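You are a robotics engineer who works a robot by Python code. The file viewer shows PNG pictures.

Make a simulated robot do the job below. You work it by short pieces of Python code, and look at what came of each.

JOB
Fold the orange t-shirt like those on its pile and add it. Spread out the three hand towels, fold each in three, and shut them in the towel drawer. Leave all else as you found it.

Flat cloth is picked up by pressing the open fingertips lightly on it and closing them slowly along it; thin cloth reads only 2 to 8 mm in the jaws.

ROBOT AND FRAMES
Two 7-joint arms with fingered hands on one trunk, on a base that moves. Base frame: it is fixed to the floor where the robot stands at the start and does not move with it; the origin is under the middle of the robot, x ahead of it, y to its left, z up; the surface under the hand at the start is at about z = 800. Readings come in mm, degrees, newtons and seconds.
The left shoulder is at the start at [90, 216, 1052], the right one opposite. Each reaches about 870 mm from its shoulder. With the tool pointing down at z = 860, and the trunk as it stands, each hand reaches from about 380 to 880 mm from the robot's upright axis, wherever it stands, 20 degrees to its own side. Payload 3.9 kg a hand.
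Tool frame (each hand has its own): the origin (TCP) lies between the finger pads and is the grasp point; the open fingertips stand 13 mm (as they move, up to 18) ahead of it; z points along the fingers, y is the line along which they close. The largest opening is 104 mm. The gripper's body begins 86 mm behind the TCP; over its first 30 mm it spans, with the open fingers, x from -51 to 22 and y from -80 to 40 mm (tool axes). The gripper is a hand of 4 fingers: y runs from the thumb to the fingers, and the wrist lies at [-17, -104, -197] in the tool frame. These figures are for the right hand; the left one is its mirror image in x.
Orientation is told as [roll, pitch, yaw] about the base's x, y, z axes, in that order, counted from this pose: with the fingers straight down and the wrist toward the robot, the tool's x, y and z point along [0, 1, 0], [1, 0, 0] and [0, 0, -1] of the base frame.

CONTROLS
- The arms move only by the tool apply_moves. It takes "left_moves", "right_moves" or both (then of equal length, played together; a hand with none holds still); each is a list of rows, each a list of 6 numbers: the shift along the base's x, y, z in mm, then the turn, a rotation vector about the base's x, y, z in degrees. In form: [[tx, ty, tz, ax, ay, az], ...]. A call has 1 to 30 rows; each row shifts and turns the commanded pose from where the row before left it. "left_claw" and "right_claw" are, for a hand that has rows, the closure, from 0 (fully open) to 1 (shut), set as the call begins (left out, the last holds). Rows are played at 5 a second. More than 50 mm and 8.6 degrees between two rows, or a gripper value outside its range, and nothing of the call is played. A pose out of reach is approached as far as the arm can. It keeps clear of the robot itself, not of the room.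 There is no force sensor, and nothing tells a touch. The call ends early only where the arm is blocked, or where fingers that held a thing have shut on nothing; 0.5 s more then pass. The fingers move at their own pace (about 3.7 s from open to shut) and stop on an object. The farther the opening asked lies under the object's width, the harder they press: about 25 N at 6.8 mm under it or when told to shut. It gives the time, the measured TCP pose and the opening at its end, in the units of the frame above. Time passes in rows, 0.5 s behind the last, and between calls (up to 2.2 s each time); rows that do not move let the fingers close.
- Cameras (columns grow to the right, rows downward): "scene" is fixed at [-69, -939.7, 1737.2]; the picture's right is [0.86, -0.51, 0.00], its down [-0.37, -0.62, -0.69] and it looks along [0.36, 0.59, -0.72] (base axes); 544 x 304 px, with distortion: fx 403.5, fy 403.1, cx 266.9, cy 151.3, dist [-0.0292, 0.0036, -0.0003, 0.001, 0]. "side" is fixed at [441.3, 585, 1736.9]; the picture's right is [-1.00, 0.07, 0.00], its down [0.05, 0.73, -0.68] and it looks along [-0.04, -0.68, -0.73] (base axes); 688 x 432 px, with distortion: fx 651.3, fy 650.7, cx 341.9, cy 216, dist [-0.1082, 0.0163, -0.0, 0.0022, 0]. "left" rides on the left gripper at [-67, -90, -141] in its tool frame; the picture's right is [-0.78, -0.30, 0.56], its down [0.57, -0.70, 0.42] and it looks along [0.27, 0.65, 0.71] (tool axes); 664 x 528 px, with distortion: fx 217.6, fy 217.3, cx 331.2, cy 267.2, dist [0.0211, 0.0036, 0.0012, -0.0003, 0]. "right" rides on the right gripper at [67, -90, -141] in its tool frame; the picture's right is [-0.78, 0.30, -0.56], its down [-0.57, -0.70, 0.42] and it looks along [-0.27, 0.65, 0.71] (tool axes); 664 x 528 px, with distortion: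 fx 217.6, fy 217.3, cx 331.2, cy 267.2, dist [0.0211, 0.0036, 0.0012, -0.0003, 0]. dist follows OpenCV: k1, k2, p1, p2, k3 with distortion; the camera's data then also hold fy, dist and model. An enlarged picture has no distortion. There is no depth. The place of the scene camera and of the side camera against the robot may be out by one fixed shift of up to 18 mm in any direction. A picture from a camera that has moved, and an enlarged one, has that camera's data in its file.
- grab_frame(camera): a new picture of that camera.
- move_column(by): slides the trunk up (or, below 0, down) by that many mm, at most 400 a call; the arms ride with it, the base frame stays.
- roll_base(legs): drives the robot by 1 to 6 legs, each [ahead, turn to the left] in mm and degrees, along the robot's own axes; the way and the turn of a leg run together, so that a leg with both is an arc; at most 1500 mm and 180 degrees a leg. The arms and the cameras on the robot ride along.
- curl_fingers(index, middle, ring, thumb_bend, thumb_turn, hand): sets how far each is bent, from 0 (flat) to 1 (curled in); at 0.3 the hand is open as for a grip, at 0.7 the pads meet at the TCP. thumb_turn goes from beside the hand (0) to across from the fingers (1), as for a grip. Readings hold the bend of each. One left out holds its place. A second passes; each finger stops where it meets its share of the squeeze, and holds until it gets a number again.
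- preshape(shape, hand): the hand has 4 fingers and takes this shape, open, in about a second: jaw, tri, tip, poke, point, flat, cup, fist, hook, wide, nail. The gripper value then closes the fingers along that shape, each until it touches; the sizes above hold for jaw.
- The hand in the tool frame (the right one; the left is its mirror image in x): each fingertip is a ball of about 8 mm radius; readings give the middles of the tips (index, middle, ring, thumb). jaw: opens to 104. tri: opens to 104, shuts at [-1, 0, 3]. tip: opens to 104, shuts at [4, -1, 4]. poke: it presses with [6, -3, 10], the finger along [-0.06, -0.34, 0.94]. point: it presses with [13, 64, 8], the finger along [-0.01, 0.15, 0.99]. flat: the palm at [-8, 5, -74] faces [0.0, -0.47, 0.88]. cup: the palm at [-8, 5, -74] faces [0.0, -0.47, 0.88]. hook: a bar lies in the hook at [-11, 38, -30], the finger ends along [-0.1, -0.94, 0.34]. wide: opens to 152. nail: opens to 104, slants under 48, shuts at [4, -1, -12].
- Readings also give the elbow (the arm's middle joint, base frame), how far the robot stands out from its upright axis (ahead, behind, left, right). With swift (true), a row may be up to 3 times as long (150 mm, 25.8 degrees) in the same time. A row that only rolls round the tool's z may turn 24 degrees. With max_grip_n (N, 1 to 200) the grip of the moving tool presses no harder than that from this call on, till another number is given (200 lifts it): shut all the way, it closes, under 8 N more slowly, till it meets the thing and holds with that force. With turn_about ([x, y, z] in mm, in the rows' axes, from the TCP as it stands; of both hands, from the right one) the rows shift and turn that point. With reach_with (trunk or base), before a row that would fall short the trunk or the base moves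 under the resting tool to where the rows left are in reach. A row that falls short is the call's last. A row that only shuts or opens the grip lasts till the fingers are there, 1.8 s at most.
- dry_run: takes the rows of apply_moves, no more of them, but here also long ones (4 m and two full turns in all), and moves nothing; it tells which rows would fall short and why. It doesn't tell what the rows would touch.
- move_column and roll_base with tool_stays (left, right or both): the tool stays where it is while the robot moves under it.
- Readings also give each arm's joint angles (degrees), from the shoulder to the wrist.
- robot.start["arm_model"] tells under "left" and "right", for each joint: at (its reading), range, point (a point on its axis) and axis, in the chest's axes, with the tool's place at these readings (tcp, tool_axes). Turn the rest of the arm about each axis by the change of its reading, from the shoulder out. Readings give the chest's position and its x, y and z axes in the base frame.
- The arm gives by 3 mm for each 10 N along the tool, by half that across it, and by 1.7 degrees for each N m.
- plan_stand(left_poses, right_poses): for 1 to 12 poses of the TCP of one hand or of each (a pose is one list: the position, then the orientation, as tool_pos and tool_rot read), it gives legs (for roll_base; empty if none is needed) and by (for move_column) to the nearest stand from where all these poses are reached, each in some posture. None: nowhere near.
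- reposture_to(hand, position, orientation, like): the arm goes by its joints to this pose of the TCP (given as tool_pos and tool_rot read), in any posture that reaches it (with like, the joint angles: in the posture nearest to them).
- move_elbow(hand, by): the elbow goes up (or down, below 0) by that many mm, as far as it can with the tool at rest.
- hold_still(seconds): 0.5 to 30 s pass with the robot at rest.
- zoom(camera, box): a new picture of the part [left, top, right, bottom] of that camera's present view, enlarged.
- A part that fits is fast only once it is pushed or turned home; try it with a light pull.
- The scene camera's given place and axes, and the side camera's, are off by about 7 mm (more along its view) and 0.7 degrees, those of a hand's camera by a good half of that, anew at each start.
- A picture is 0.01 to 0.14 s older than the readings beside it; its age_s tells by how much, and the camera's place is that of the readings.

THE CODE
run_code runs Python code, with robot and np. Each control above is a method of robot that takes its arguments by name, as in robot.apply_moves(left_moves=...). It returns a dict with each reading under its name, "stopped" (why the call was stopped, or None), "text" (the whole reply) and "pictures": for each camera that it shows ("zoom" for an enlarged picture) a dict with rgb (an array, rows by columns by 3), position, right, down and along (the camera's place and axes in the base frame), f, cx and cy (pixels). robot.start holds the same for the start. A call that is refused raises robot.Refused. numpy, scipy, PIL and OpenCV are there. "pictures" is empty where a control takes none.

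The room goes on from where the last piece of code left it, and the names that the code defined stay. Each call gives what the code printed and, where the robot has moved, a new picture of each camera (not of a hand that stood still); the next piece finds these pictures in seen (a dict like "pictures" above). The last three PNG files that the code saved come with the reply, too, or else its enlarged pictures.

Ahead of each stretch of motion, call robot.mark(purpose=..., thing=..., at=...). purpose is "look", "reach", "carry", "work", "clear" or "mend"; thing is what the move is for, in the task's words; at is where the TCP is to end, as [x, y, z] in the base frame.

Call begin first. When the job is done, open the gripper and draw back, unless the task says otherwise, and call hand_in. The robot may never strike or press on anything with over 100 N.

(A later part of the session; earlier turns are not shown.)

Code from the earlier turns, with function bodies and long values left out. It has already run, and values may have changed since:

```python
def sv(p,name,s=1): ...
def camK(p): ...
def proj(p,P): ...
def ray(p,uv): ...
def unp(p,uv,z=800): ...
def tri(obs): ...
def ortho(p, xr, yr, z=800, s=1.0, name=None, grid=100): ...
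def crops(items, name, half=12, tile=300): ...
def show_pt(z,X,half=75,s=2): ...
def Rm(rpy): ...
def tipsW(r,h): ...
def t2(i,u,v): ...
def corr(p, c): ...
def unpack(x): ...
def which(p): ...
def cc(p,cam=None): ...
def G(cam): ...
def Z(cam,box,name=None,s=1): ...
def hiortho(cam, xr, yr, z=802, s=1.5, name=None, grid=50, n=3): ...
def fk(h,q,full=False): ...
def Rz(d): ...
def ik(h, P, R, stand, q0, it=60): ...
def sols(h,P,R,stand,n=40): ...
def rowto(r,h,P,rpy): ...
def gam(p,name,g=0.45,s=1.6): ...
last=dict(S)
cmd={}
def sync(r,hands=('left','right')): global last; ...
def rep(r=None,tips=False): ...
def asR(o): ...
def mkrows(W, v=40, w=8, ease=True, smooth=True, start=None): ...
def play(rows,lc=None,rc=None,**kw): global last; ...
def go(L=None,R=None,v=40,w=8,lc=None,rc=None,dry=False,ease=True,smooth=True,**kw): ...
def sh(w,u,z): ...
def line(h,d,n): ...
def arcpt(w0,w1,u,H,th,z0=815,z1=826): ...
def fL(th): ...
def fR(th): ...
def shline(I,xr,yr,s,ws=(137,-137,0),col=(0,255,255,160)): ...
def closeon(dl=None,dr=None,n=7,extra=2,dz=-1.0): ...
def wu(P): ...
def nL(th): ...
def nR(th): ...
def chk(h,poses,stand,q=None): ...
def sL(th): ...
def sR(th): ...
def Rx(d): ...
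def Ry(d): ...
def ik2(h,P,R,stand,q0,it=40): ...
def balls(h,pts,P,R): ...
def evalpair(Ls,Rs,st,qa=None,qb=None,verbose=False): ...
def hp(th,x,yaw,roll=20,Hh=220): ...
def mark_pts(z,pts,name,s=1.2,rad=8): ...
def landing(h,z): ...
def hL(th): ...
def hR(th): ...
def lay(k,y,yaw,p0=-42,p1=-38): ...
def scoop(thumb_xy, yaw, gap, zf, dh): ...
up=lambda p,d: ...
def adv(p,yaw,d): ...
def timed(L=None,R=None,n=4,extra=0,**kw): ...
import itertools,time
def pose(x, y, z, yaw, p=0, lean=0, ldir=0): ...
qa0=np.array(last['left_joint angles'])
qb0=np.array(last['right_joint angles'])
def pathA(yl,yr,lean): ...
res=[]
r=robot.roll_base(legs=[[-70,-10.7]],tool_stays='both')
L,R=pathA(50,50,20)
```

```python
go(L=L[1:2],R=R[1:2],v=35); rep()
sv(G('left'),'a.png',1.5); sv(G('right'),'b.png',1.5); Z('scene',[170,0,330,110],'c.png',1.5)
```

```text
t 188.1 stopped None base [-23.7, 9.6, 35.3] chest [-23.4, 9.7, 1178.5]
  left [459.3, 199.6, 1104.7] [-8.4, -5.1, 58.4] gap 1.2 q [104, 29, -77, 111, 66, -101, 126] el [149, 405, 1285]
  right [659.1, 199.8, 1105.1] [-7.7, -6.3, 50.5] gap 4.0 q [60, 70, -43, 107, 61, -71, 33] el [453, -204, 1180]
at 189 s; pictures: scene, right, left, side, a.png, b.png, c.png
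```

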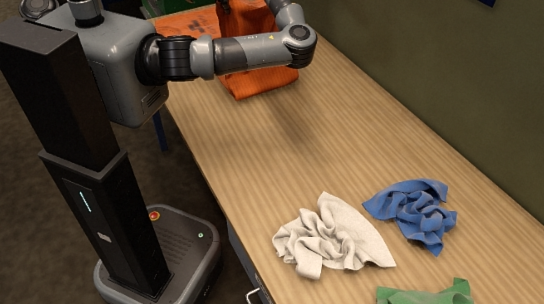

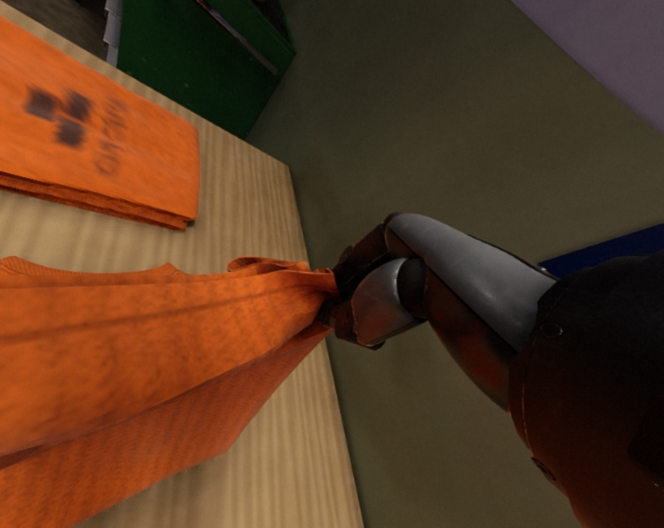

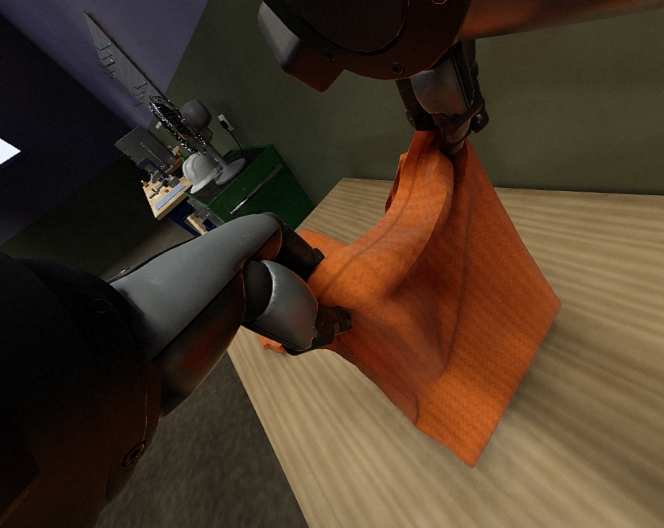

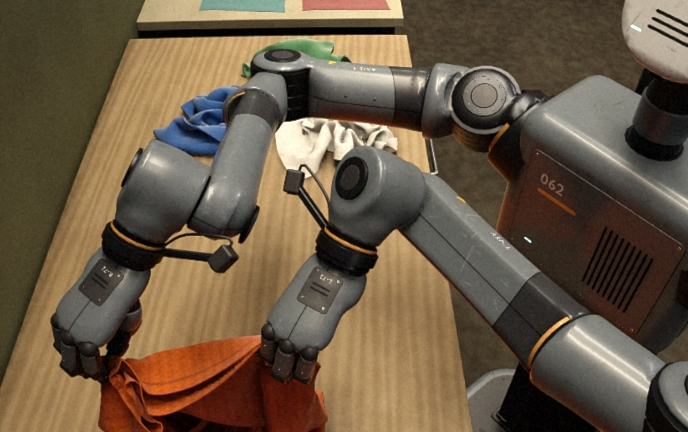

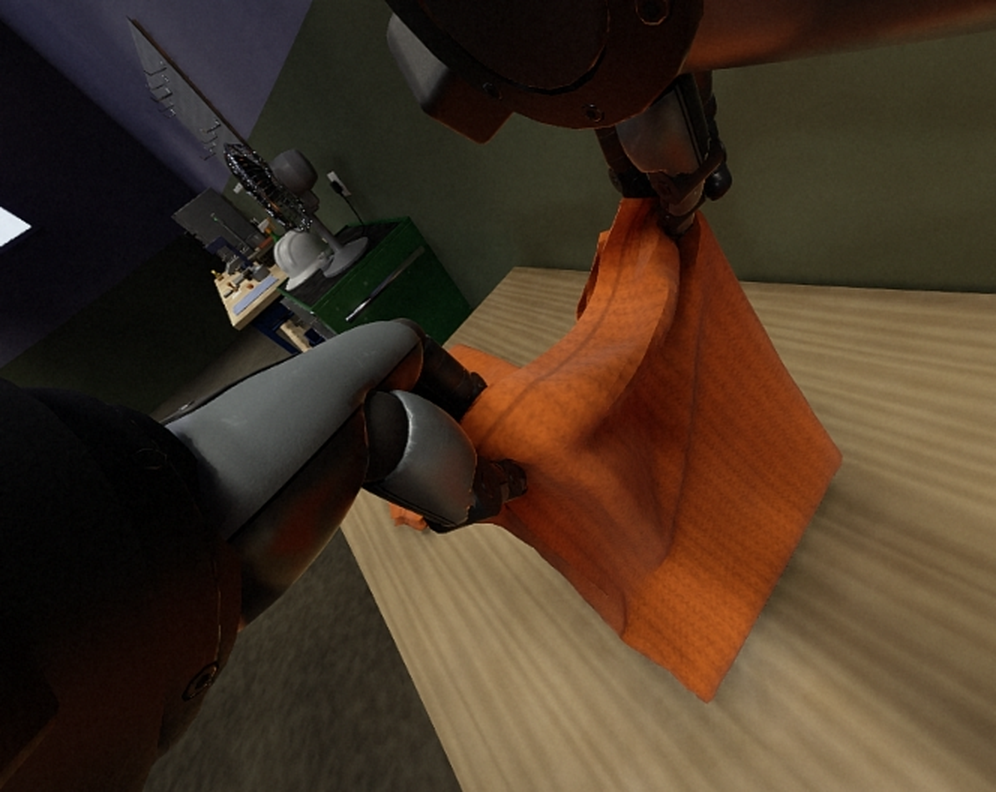

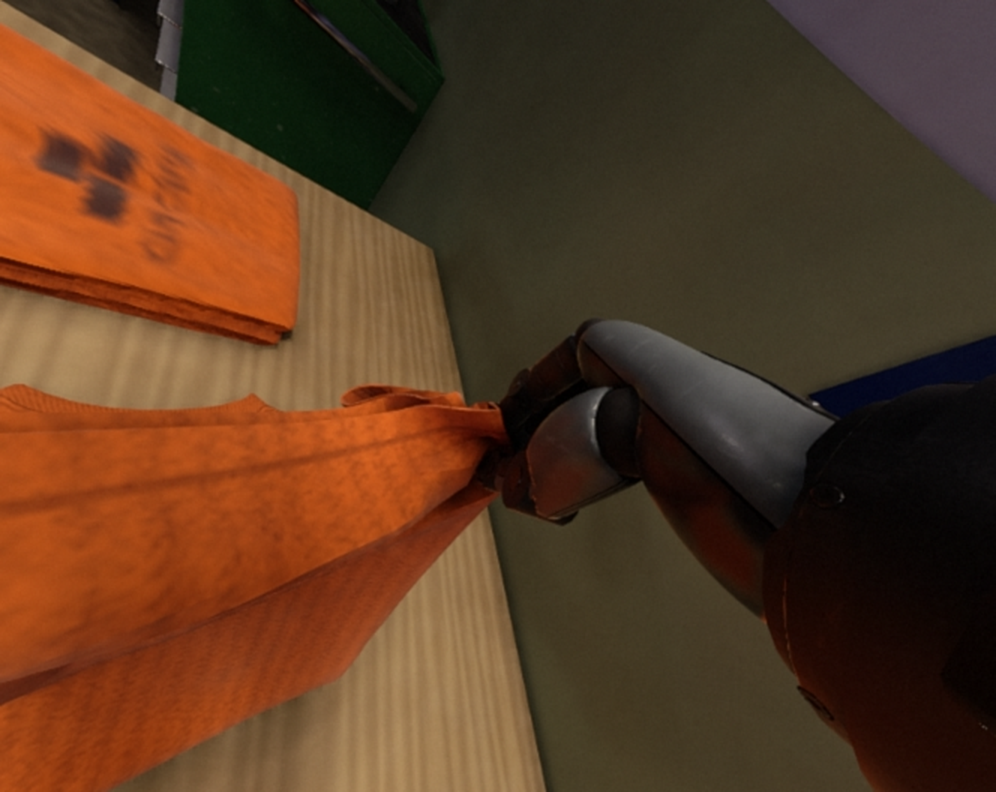

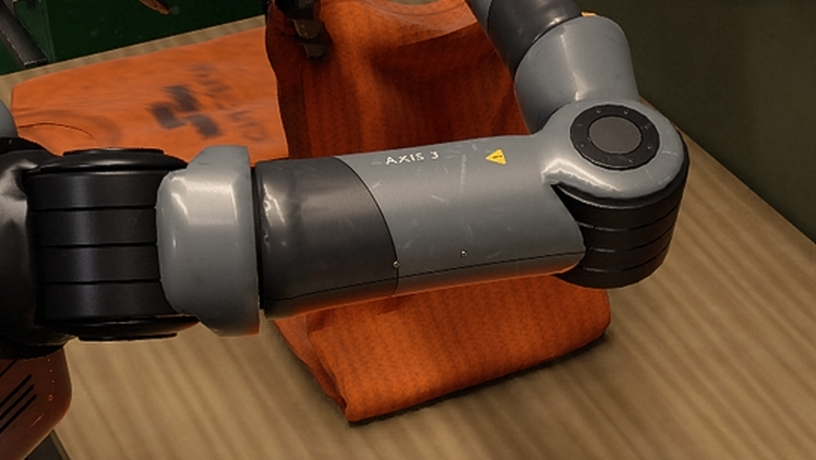

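```python
Z('side',[40,280,360,432],'a.png',1.5); Z('left',[360,100,500,240],'b.png',1.3); Z('right',[0,220,360,330],'c.png',1.5)
```

```text
at 189 s; pictures: a.png, b.png, c.png
```

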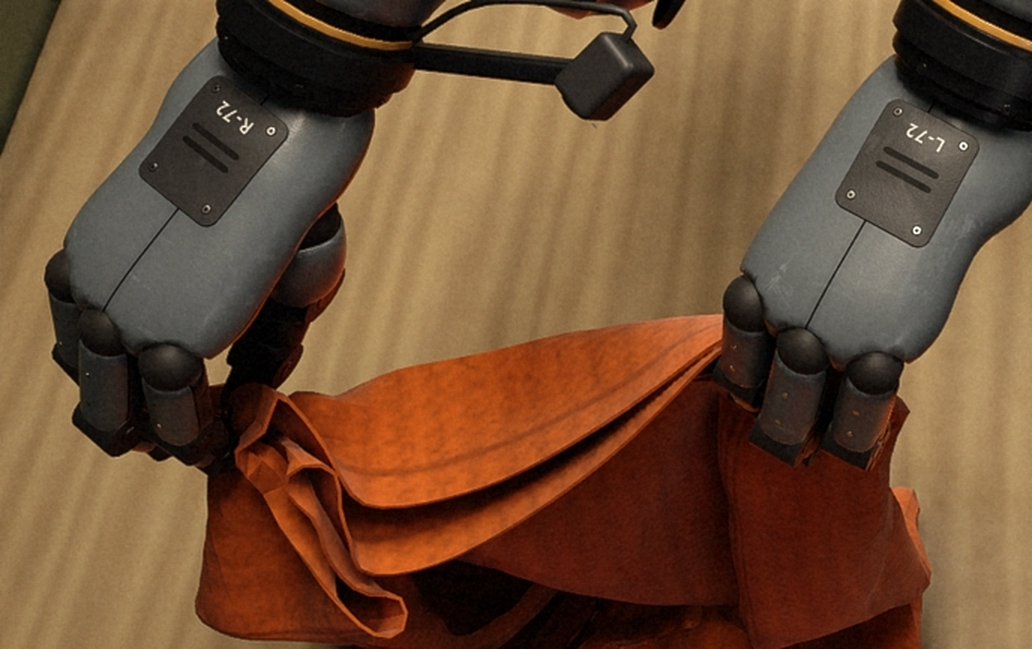

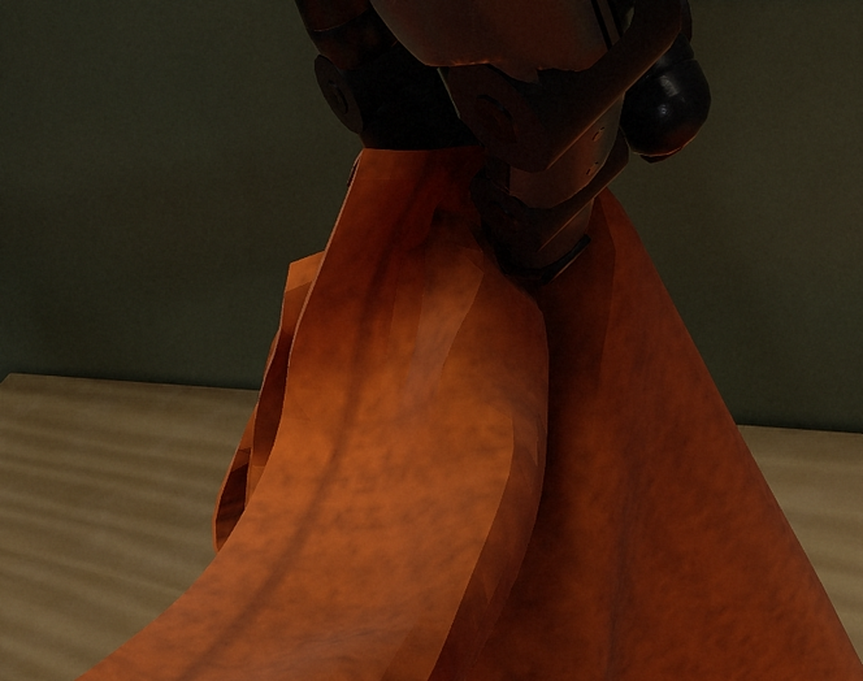

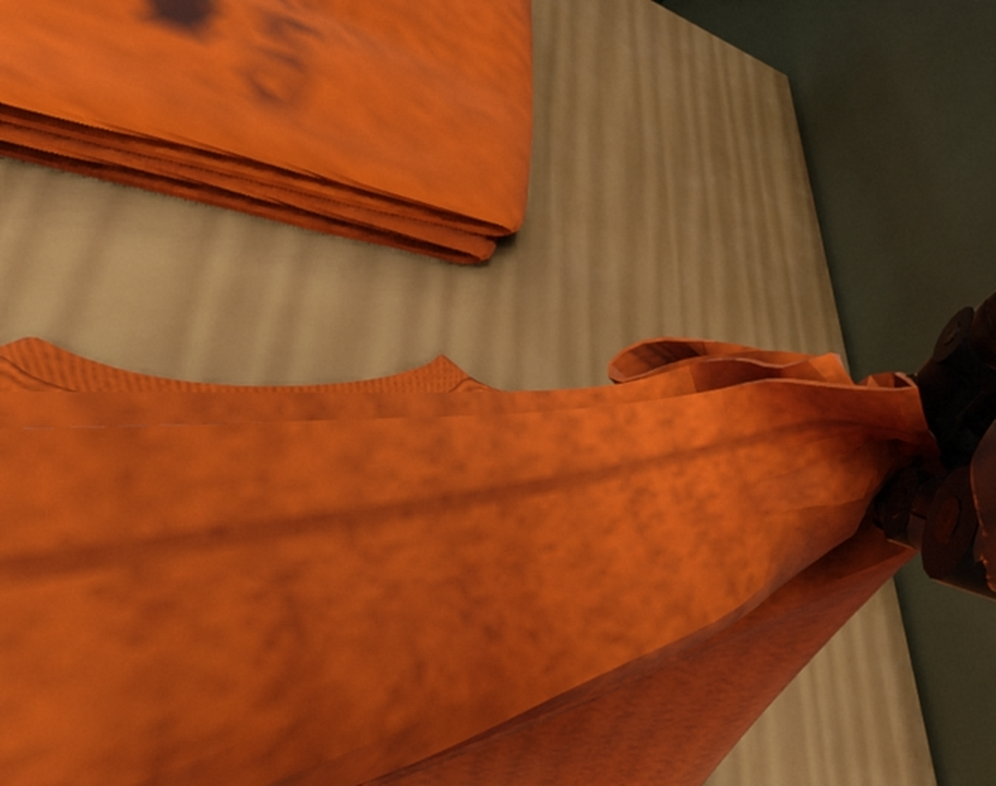

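```python
go(L=L[2:4],R=R[2:4],v=35); rep()
Z('side',[40,200,420,432],'a.png',1.5); Z('scene',[190,0,360,130],'c.png',1.5)
```

```text
t 191.6 stopped None base [-23.7, 9.7, 35.3] chest [-23.5, 9.7, 1177.9]
  left [459.3, 24.7, 1079.7] [-15.8, -12.8, 52.0] gap 1.2 q [119, 6, -84, 103, 65, -96, 143] el [193, 276, 1312]
  right [658.9, 25.0, 1080.4] [-15.6, -12.7, 51.8] gap 4.0 q [30, 118, -36, 128, 64, -31, 39] el [324, -338, 1306]
at 192 s; pictures: scene, right, left, side, a.png, c.png
```

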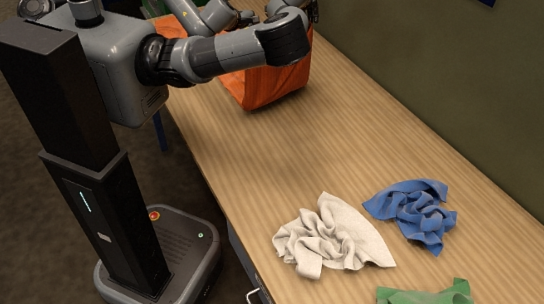

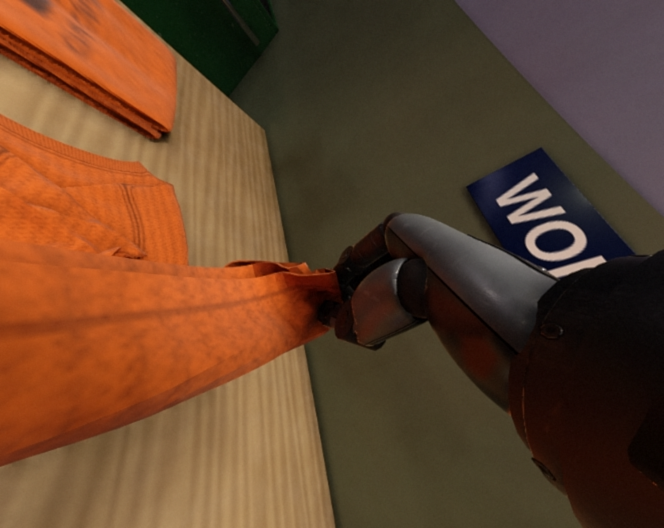

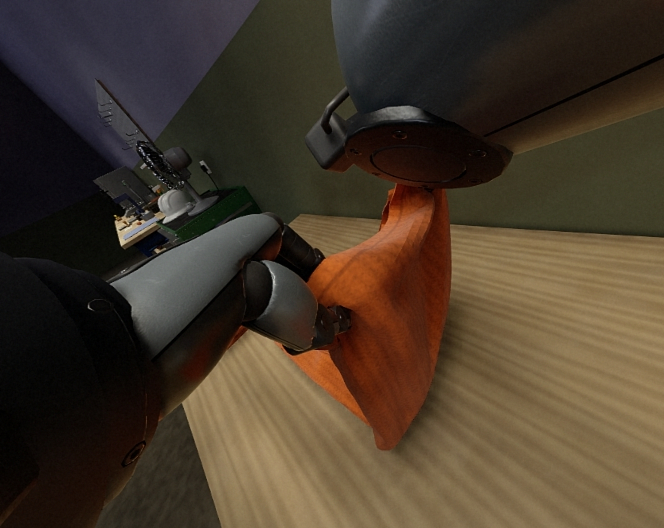

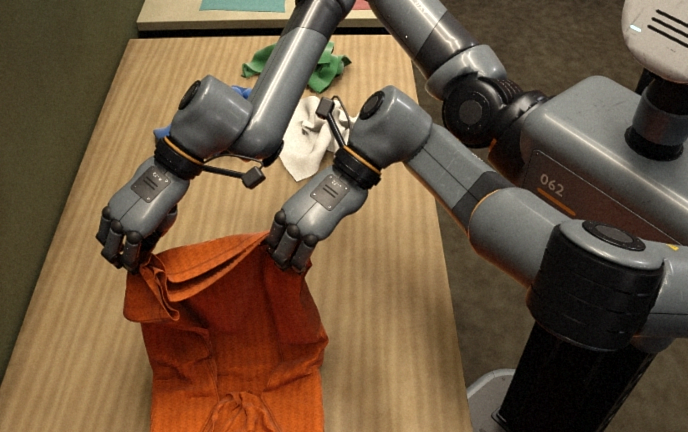

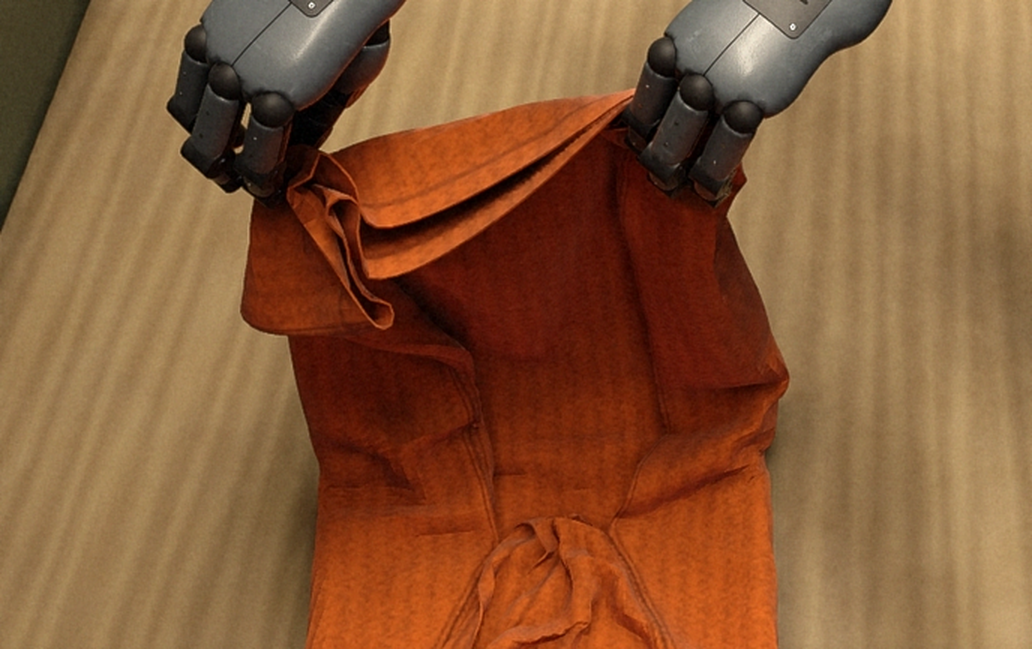

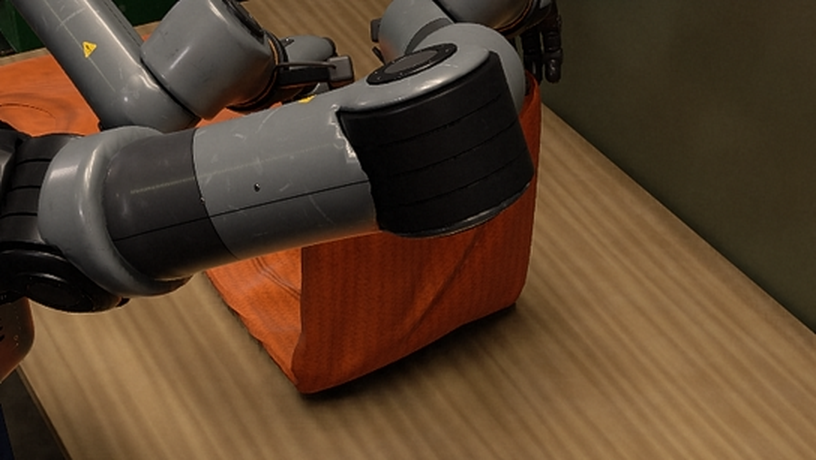

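```python
pr=G('right')
zr=Z('right',[0,60,240,300])
ortho(zr,(440,720),(220,480),808,3,'a.png',20)
zs=Z('scene',[190,0,360,130])
print(unp(zs,np.array([[303,393],[517,303]])/1.5,808))
hiortho('side',(380,740),(-80,160),808,2.5,'b.png',20)
```

```text
[[424.9  31.4 808. ]
 [693.1  43.7 808. ]]
at 192 s; pictures: a.png, b.png
```

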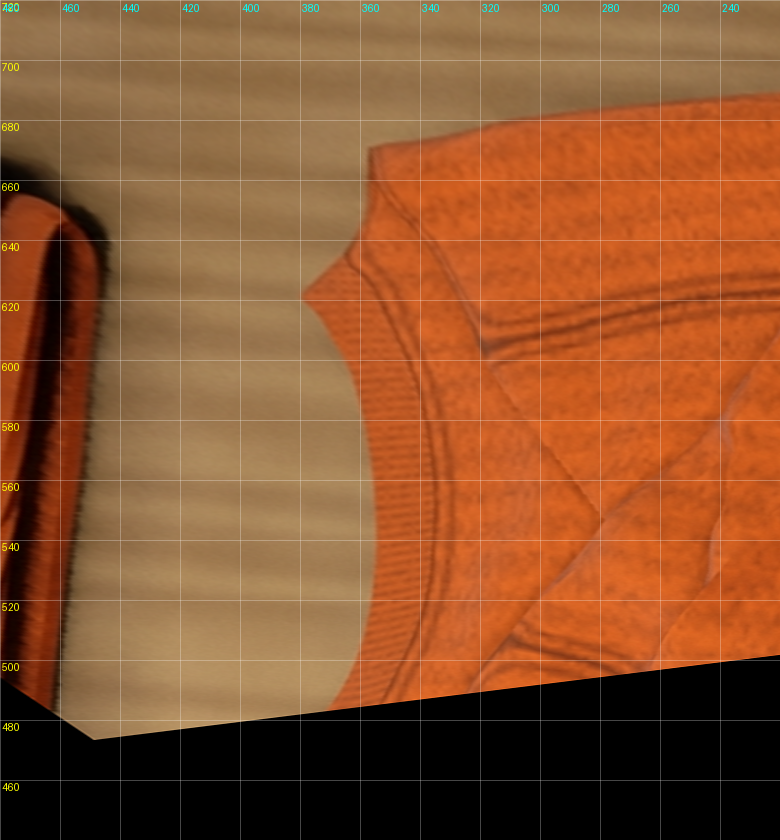

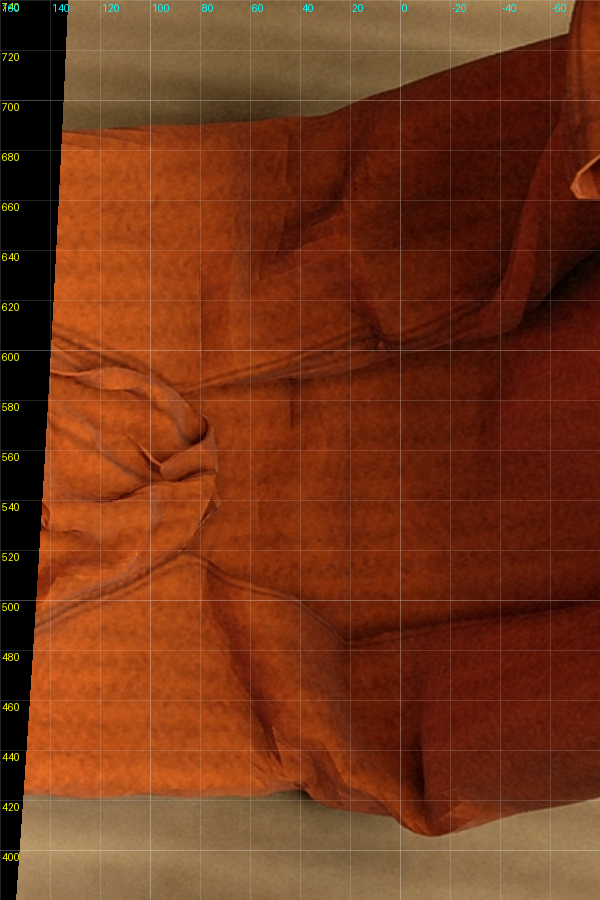

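```python
pts=[(18,1045,1,0),(150,935,.5,8),(283,834,0,20)]
L2=[pose(459,y,z,66+(50-66)*k,p,20*k) for y,z,k,p in pts]; R2=[pose(659,y,z,50,p,20*k) for y,z,k,p in pts]
go(L=L2,R=R2,v=30,dry=True)
robot.mark(purpose='work',thing='orange t-shirt: fold the hem up to the shoulders',at=[459,283,834])
go(L=L2,R=R2,v=30); rep()
Z('scene',[190,0,360,130],'c.png',1.5); sv(G('left'),'a.png',1.5); sv(G('right'),'b.png',1.5)
```

```text
14 rows: every row is in reach
left fingertips at the last pose, as now bent (base frame): [[468.0, 285.0, 828.0], [451.0, 292.0, 828.0], [433.0, 295.0, 833.0], [456.0, 275.0, 835.0]]
right fingertips at the last pose, as now bent (base frame): [[658.0, 294.0, 827.0], [672.0, 282.0, 827.0], [684.0, 266.0, 833.0], [657.0, 279.0, 836.0]]
t 195.3 stopped None base [-23.7, 9.7, 35.3] chest [-23.5, 9.6, 1177.0]
  left [458.6, 282.2, 833.9] [0.0, 20.1, 65.7] gap 1.0 q [90, 27, -100, 91, 75, -70, 118] el [151, 423, 1195]
  right [658.0, 283.2, 834.7] [0.0, 20.1, 50.3] gap 3.5 q [65, 31, -60, 53, 66, -67, 18] el [436, -26, 1098]
at 196 s; pictures: scene, right, left, side, c.png, a.png, b.png
```

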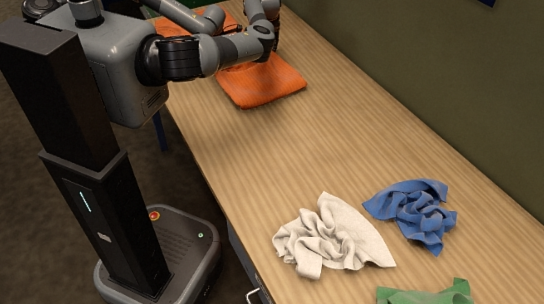

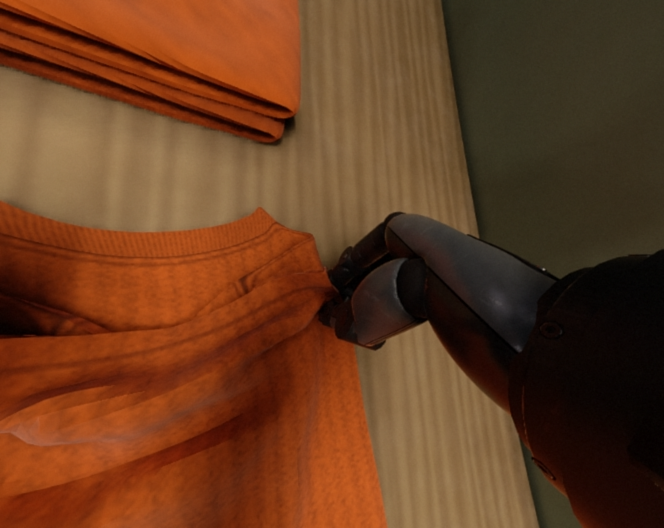

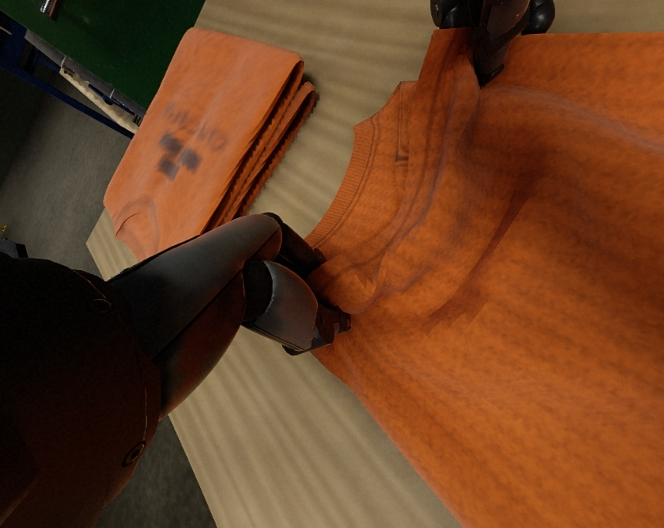

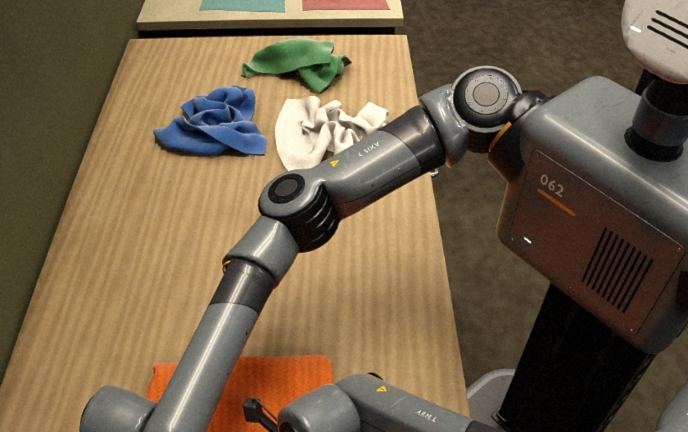

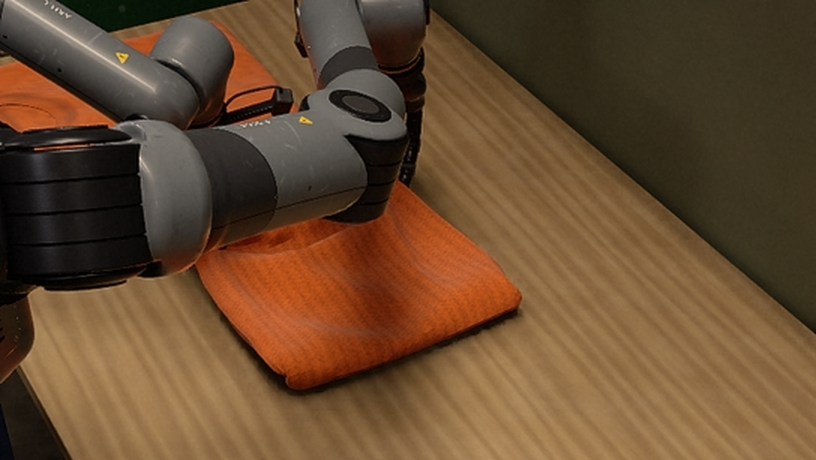

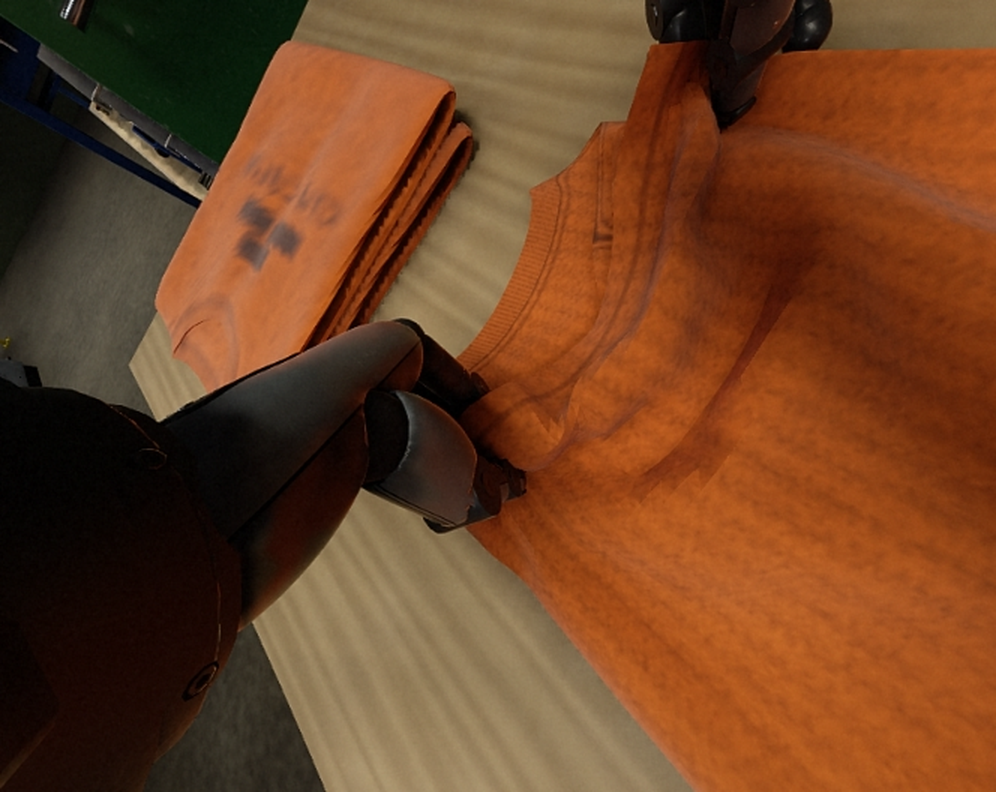

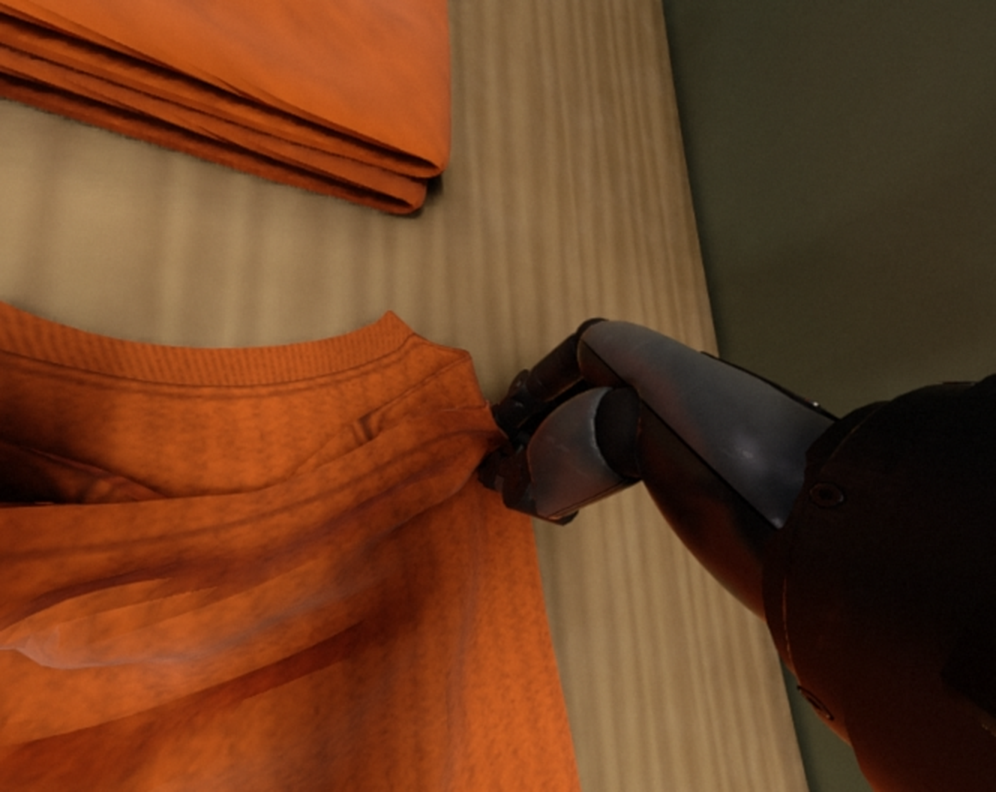

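```python
zs=Z('scene',[190,0,360,130])
print(unp(zs,np.array([[290,385],[520,302]])/1.5,808))
hiortho('side',(380,740),(-80,160),812,2,'b.png',20)
ortho(G('left'),(400,720),(120,420),818,2.6,'a.png',20)
ortho(G('right'),(400,720),(120,420),818,2.6,'c.png',20)
```

```text
[[419.6  48.9 808. ]
 [696.9  43.5 808. ]]
at 196 s; pictures: b.png, a.png, c.png
```

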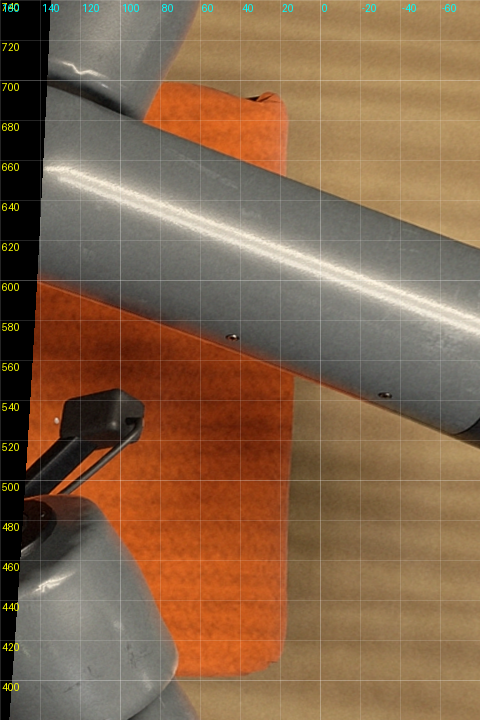

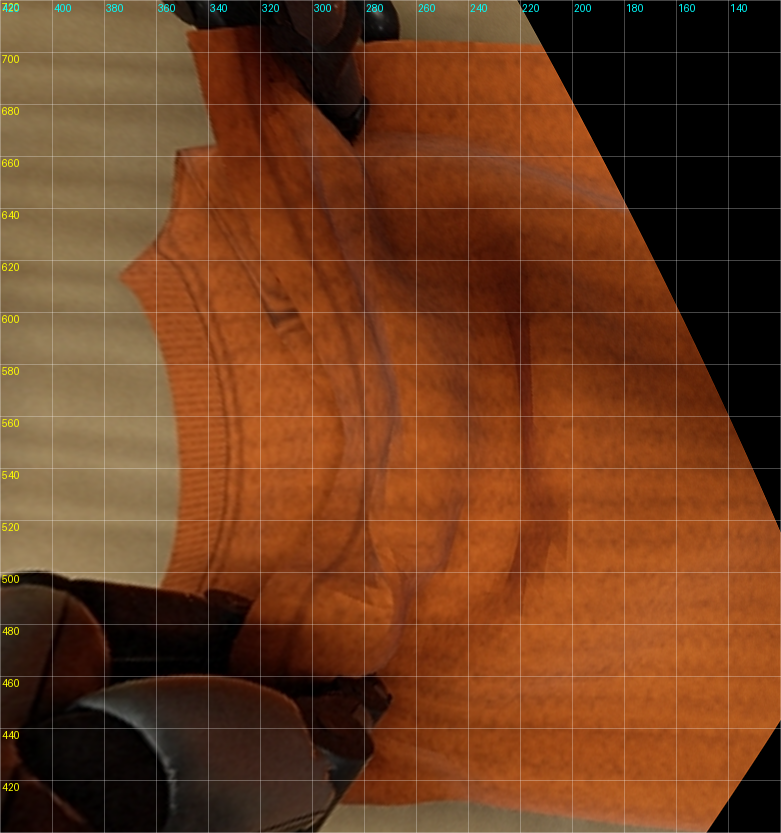

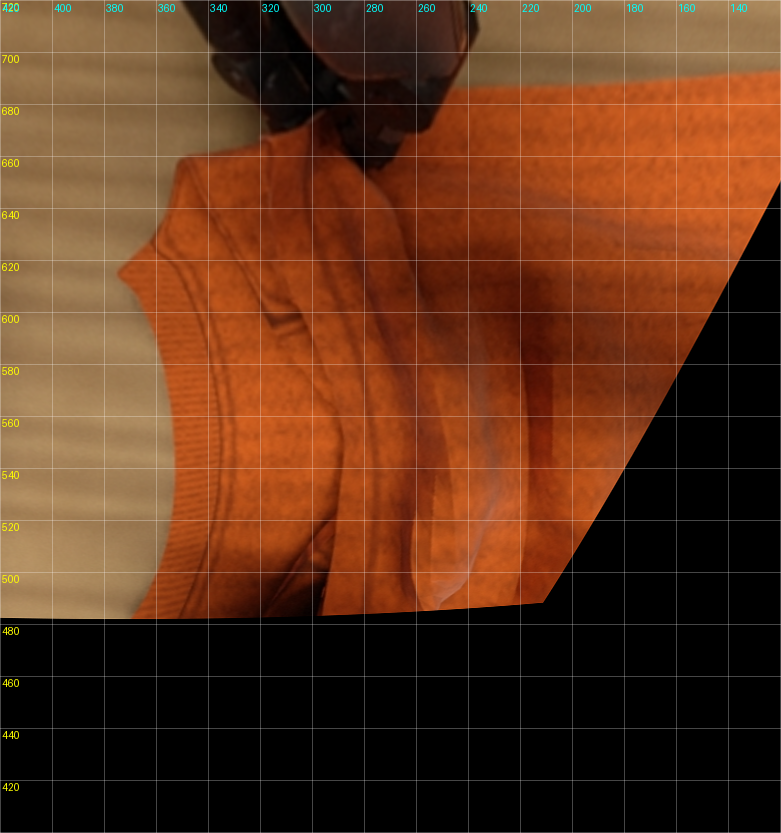

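```python
gap=48; claw=1-gap/104
def fwd(h,d):
    ax=cmd[h][1][:,1].copy(); ax[2]=0; ax/=np.linalg.norm(ax); return ax*d
HL=scoop((446,288),60,gap,850,7); HR=scoop((637,282),78,gap,850,7)
print(HL[0],HR[0], evalpair([HL],[HR],(-23.7,9.7,35.3,1177),last['left_joint angles'],last['right_joint angles'],True)[:2])
robot.mark(purpose='reach',thing='orange t-shirt: both halves at the shoulders',at=HL[0].round().tolist())
rows={h:np.r_[line(h,fwd(h,10)+[0,0,6],4)] for h in ('left','right')}
play(rows,lc=claw,rc=claw)
go(L=[(cmd['left'][0]+fwd('left',8)+[0,0,32],None),HL],R=[(cmd['right'][0]+fwd('right',8)+[0,0,32],None),HR],v=18,w=7); rep(tips=True)
ortho(G('left'),(400,720),(160,420),815,2.8,'a.png',20)
ortho(G('right'),(400,720),(160,420),815,2.8,'c.png',20)
```

```text
L [462 316 857] [ 67  27 -79  96  40 -91 109] e0 elz1094 | R [644 313 857] [ 60  37 -55  66  73 -57  -9] e0 elz1090 | m24 clr28
[462.07 315.83 857.08] [643.68 313.44 857.08] (np.float64(24.158556670217195), np.float64(28.354145586340238))
t 198.8 stopped None base [-23.7, 9.7, 35.3] chest [-23.4, 9.8, 1178.6]
  left [461.9, 315.5, 856.9] [-0.2, 5.3, 59.8] gap 46.8 q [94, 30, -107, 99, 62, -71, 124] el [145, 428, 1221]
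     bend [0.52, 0.51, 0.52, 0.52, 1.0] tips [[-10.4, 31.7, 4.6], [11.0, 31.6, 3.5], [31.5, 30.4, 1.1], [0.7, -33.0, 3.0]] cmd [462.1 315.8 857.1]
  right [643.9, 313.2, 858.1] [-0.2, 5.1, 78.1] gap 48.0 q [60, 38, -55, 66, 74, -56, -9] el [444, -66, 1092]
     bend [0.51, 0.52, 0.52, 0.52, 1.0] tips [[9.9, 32.4, 4.1], [-10.8, 32.3, 3.8], [-32.1, 32.2, -0.3], [0.1, -33.3, 2.5]] cmd [643.7 313.4 857.1]
at 199 s; pictures: scene, right, left, side, a.png, c.png
```

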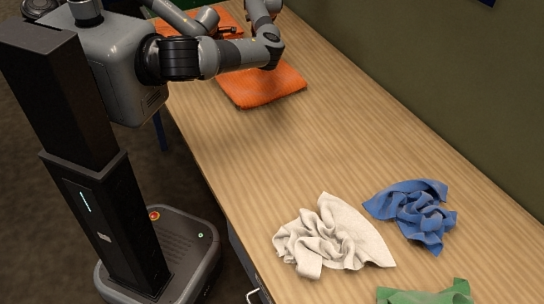

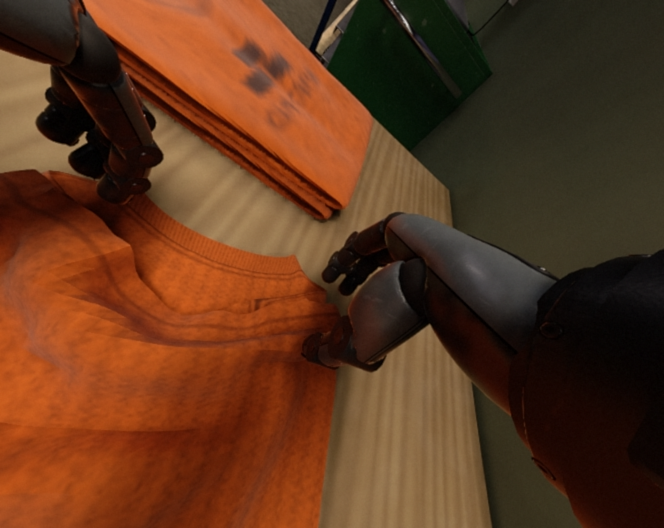

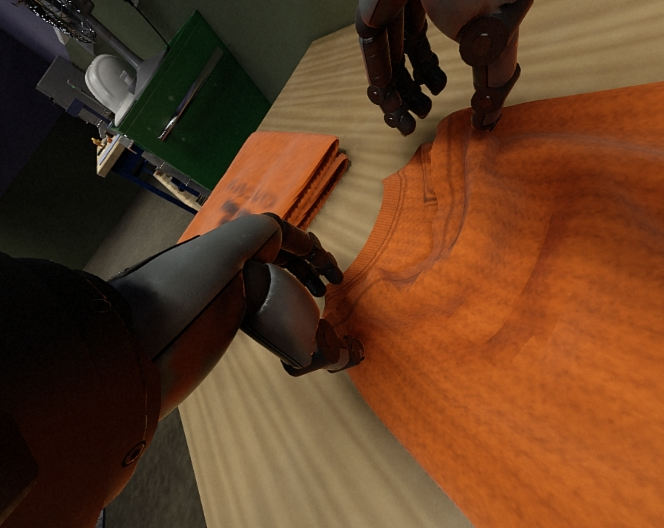

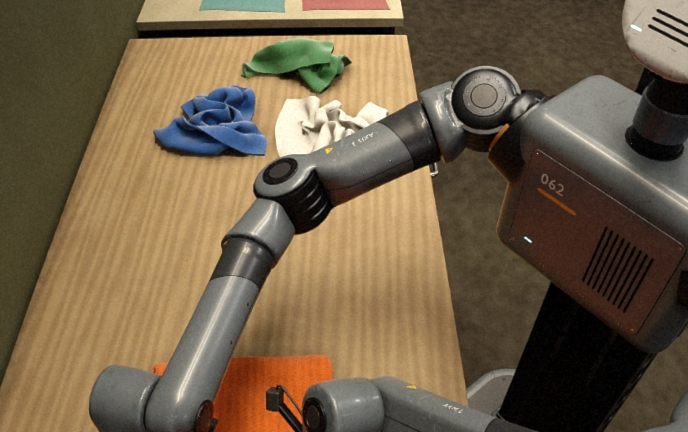

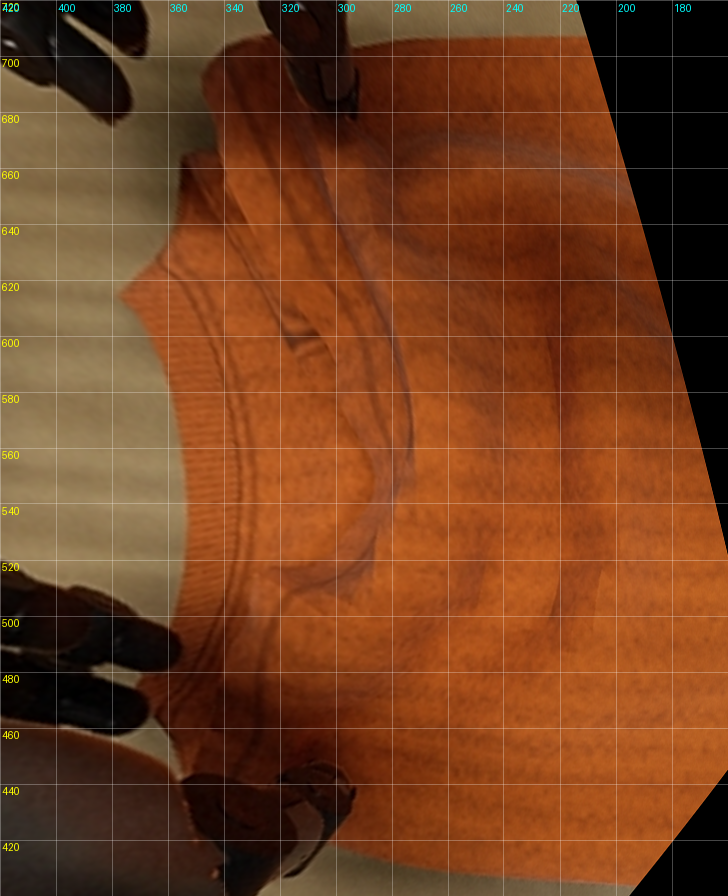

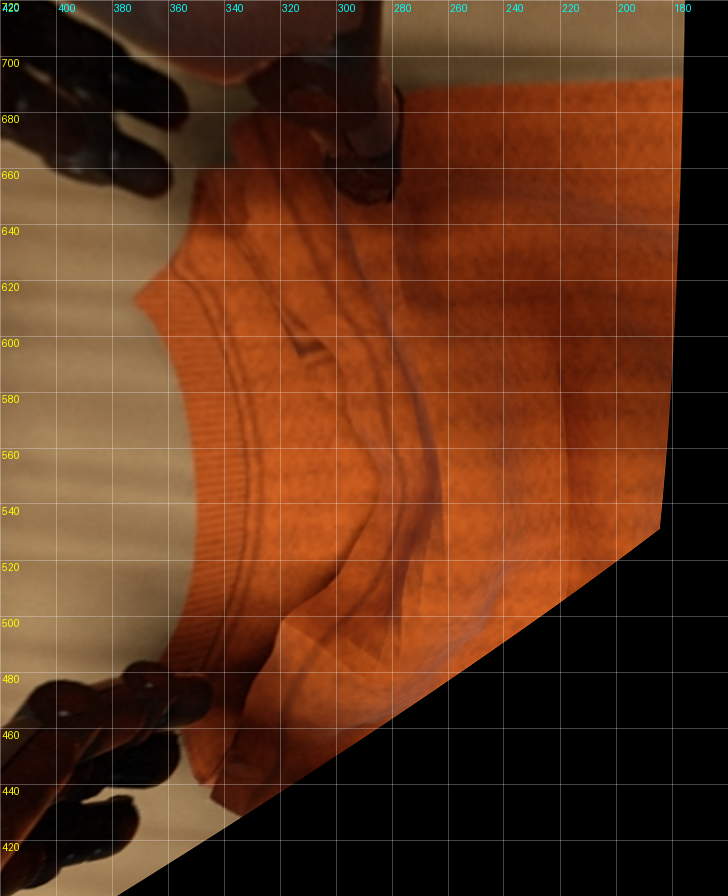

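```python
zl=Z('left',[280,90,520,380]); zr=Z('right',[0,130,360,400])
LL=landing('left',810);LR=landing('right',810);LL[3,2]=818;LR[3,2]=818
print(LL.round(),LR.round())
mark_pts(zl,np.r_[LL,LR],'a.png',1.6); mark_pts(zr,np.r_[LL,LR],'b.png',1.6)
```

```text
[[487. 337. 810.]
 [468. 348. 810.]
 [450. 357. 810.]
 [445. 287. 818.]] [[641. 346. 810.]
 [661. 342. 810.]
 [682. 338. 810.]
 [637. 281. 818.]]
at 199 s; pictures: a.png, b.png
```

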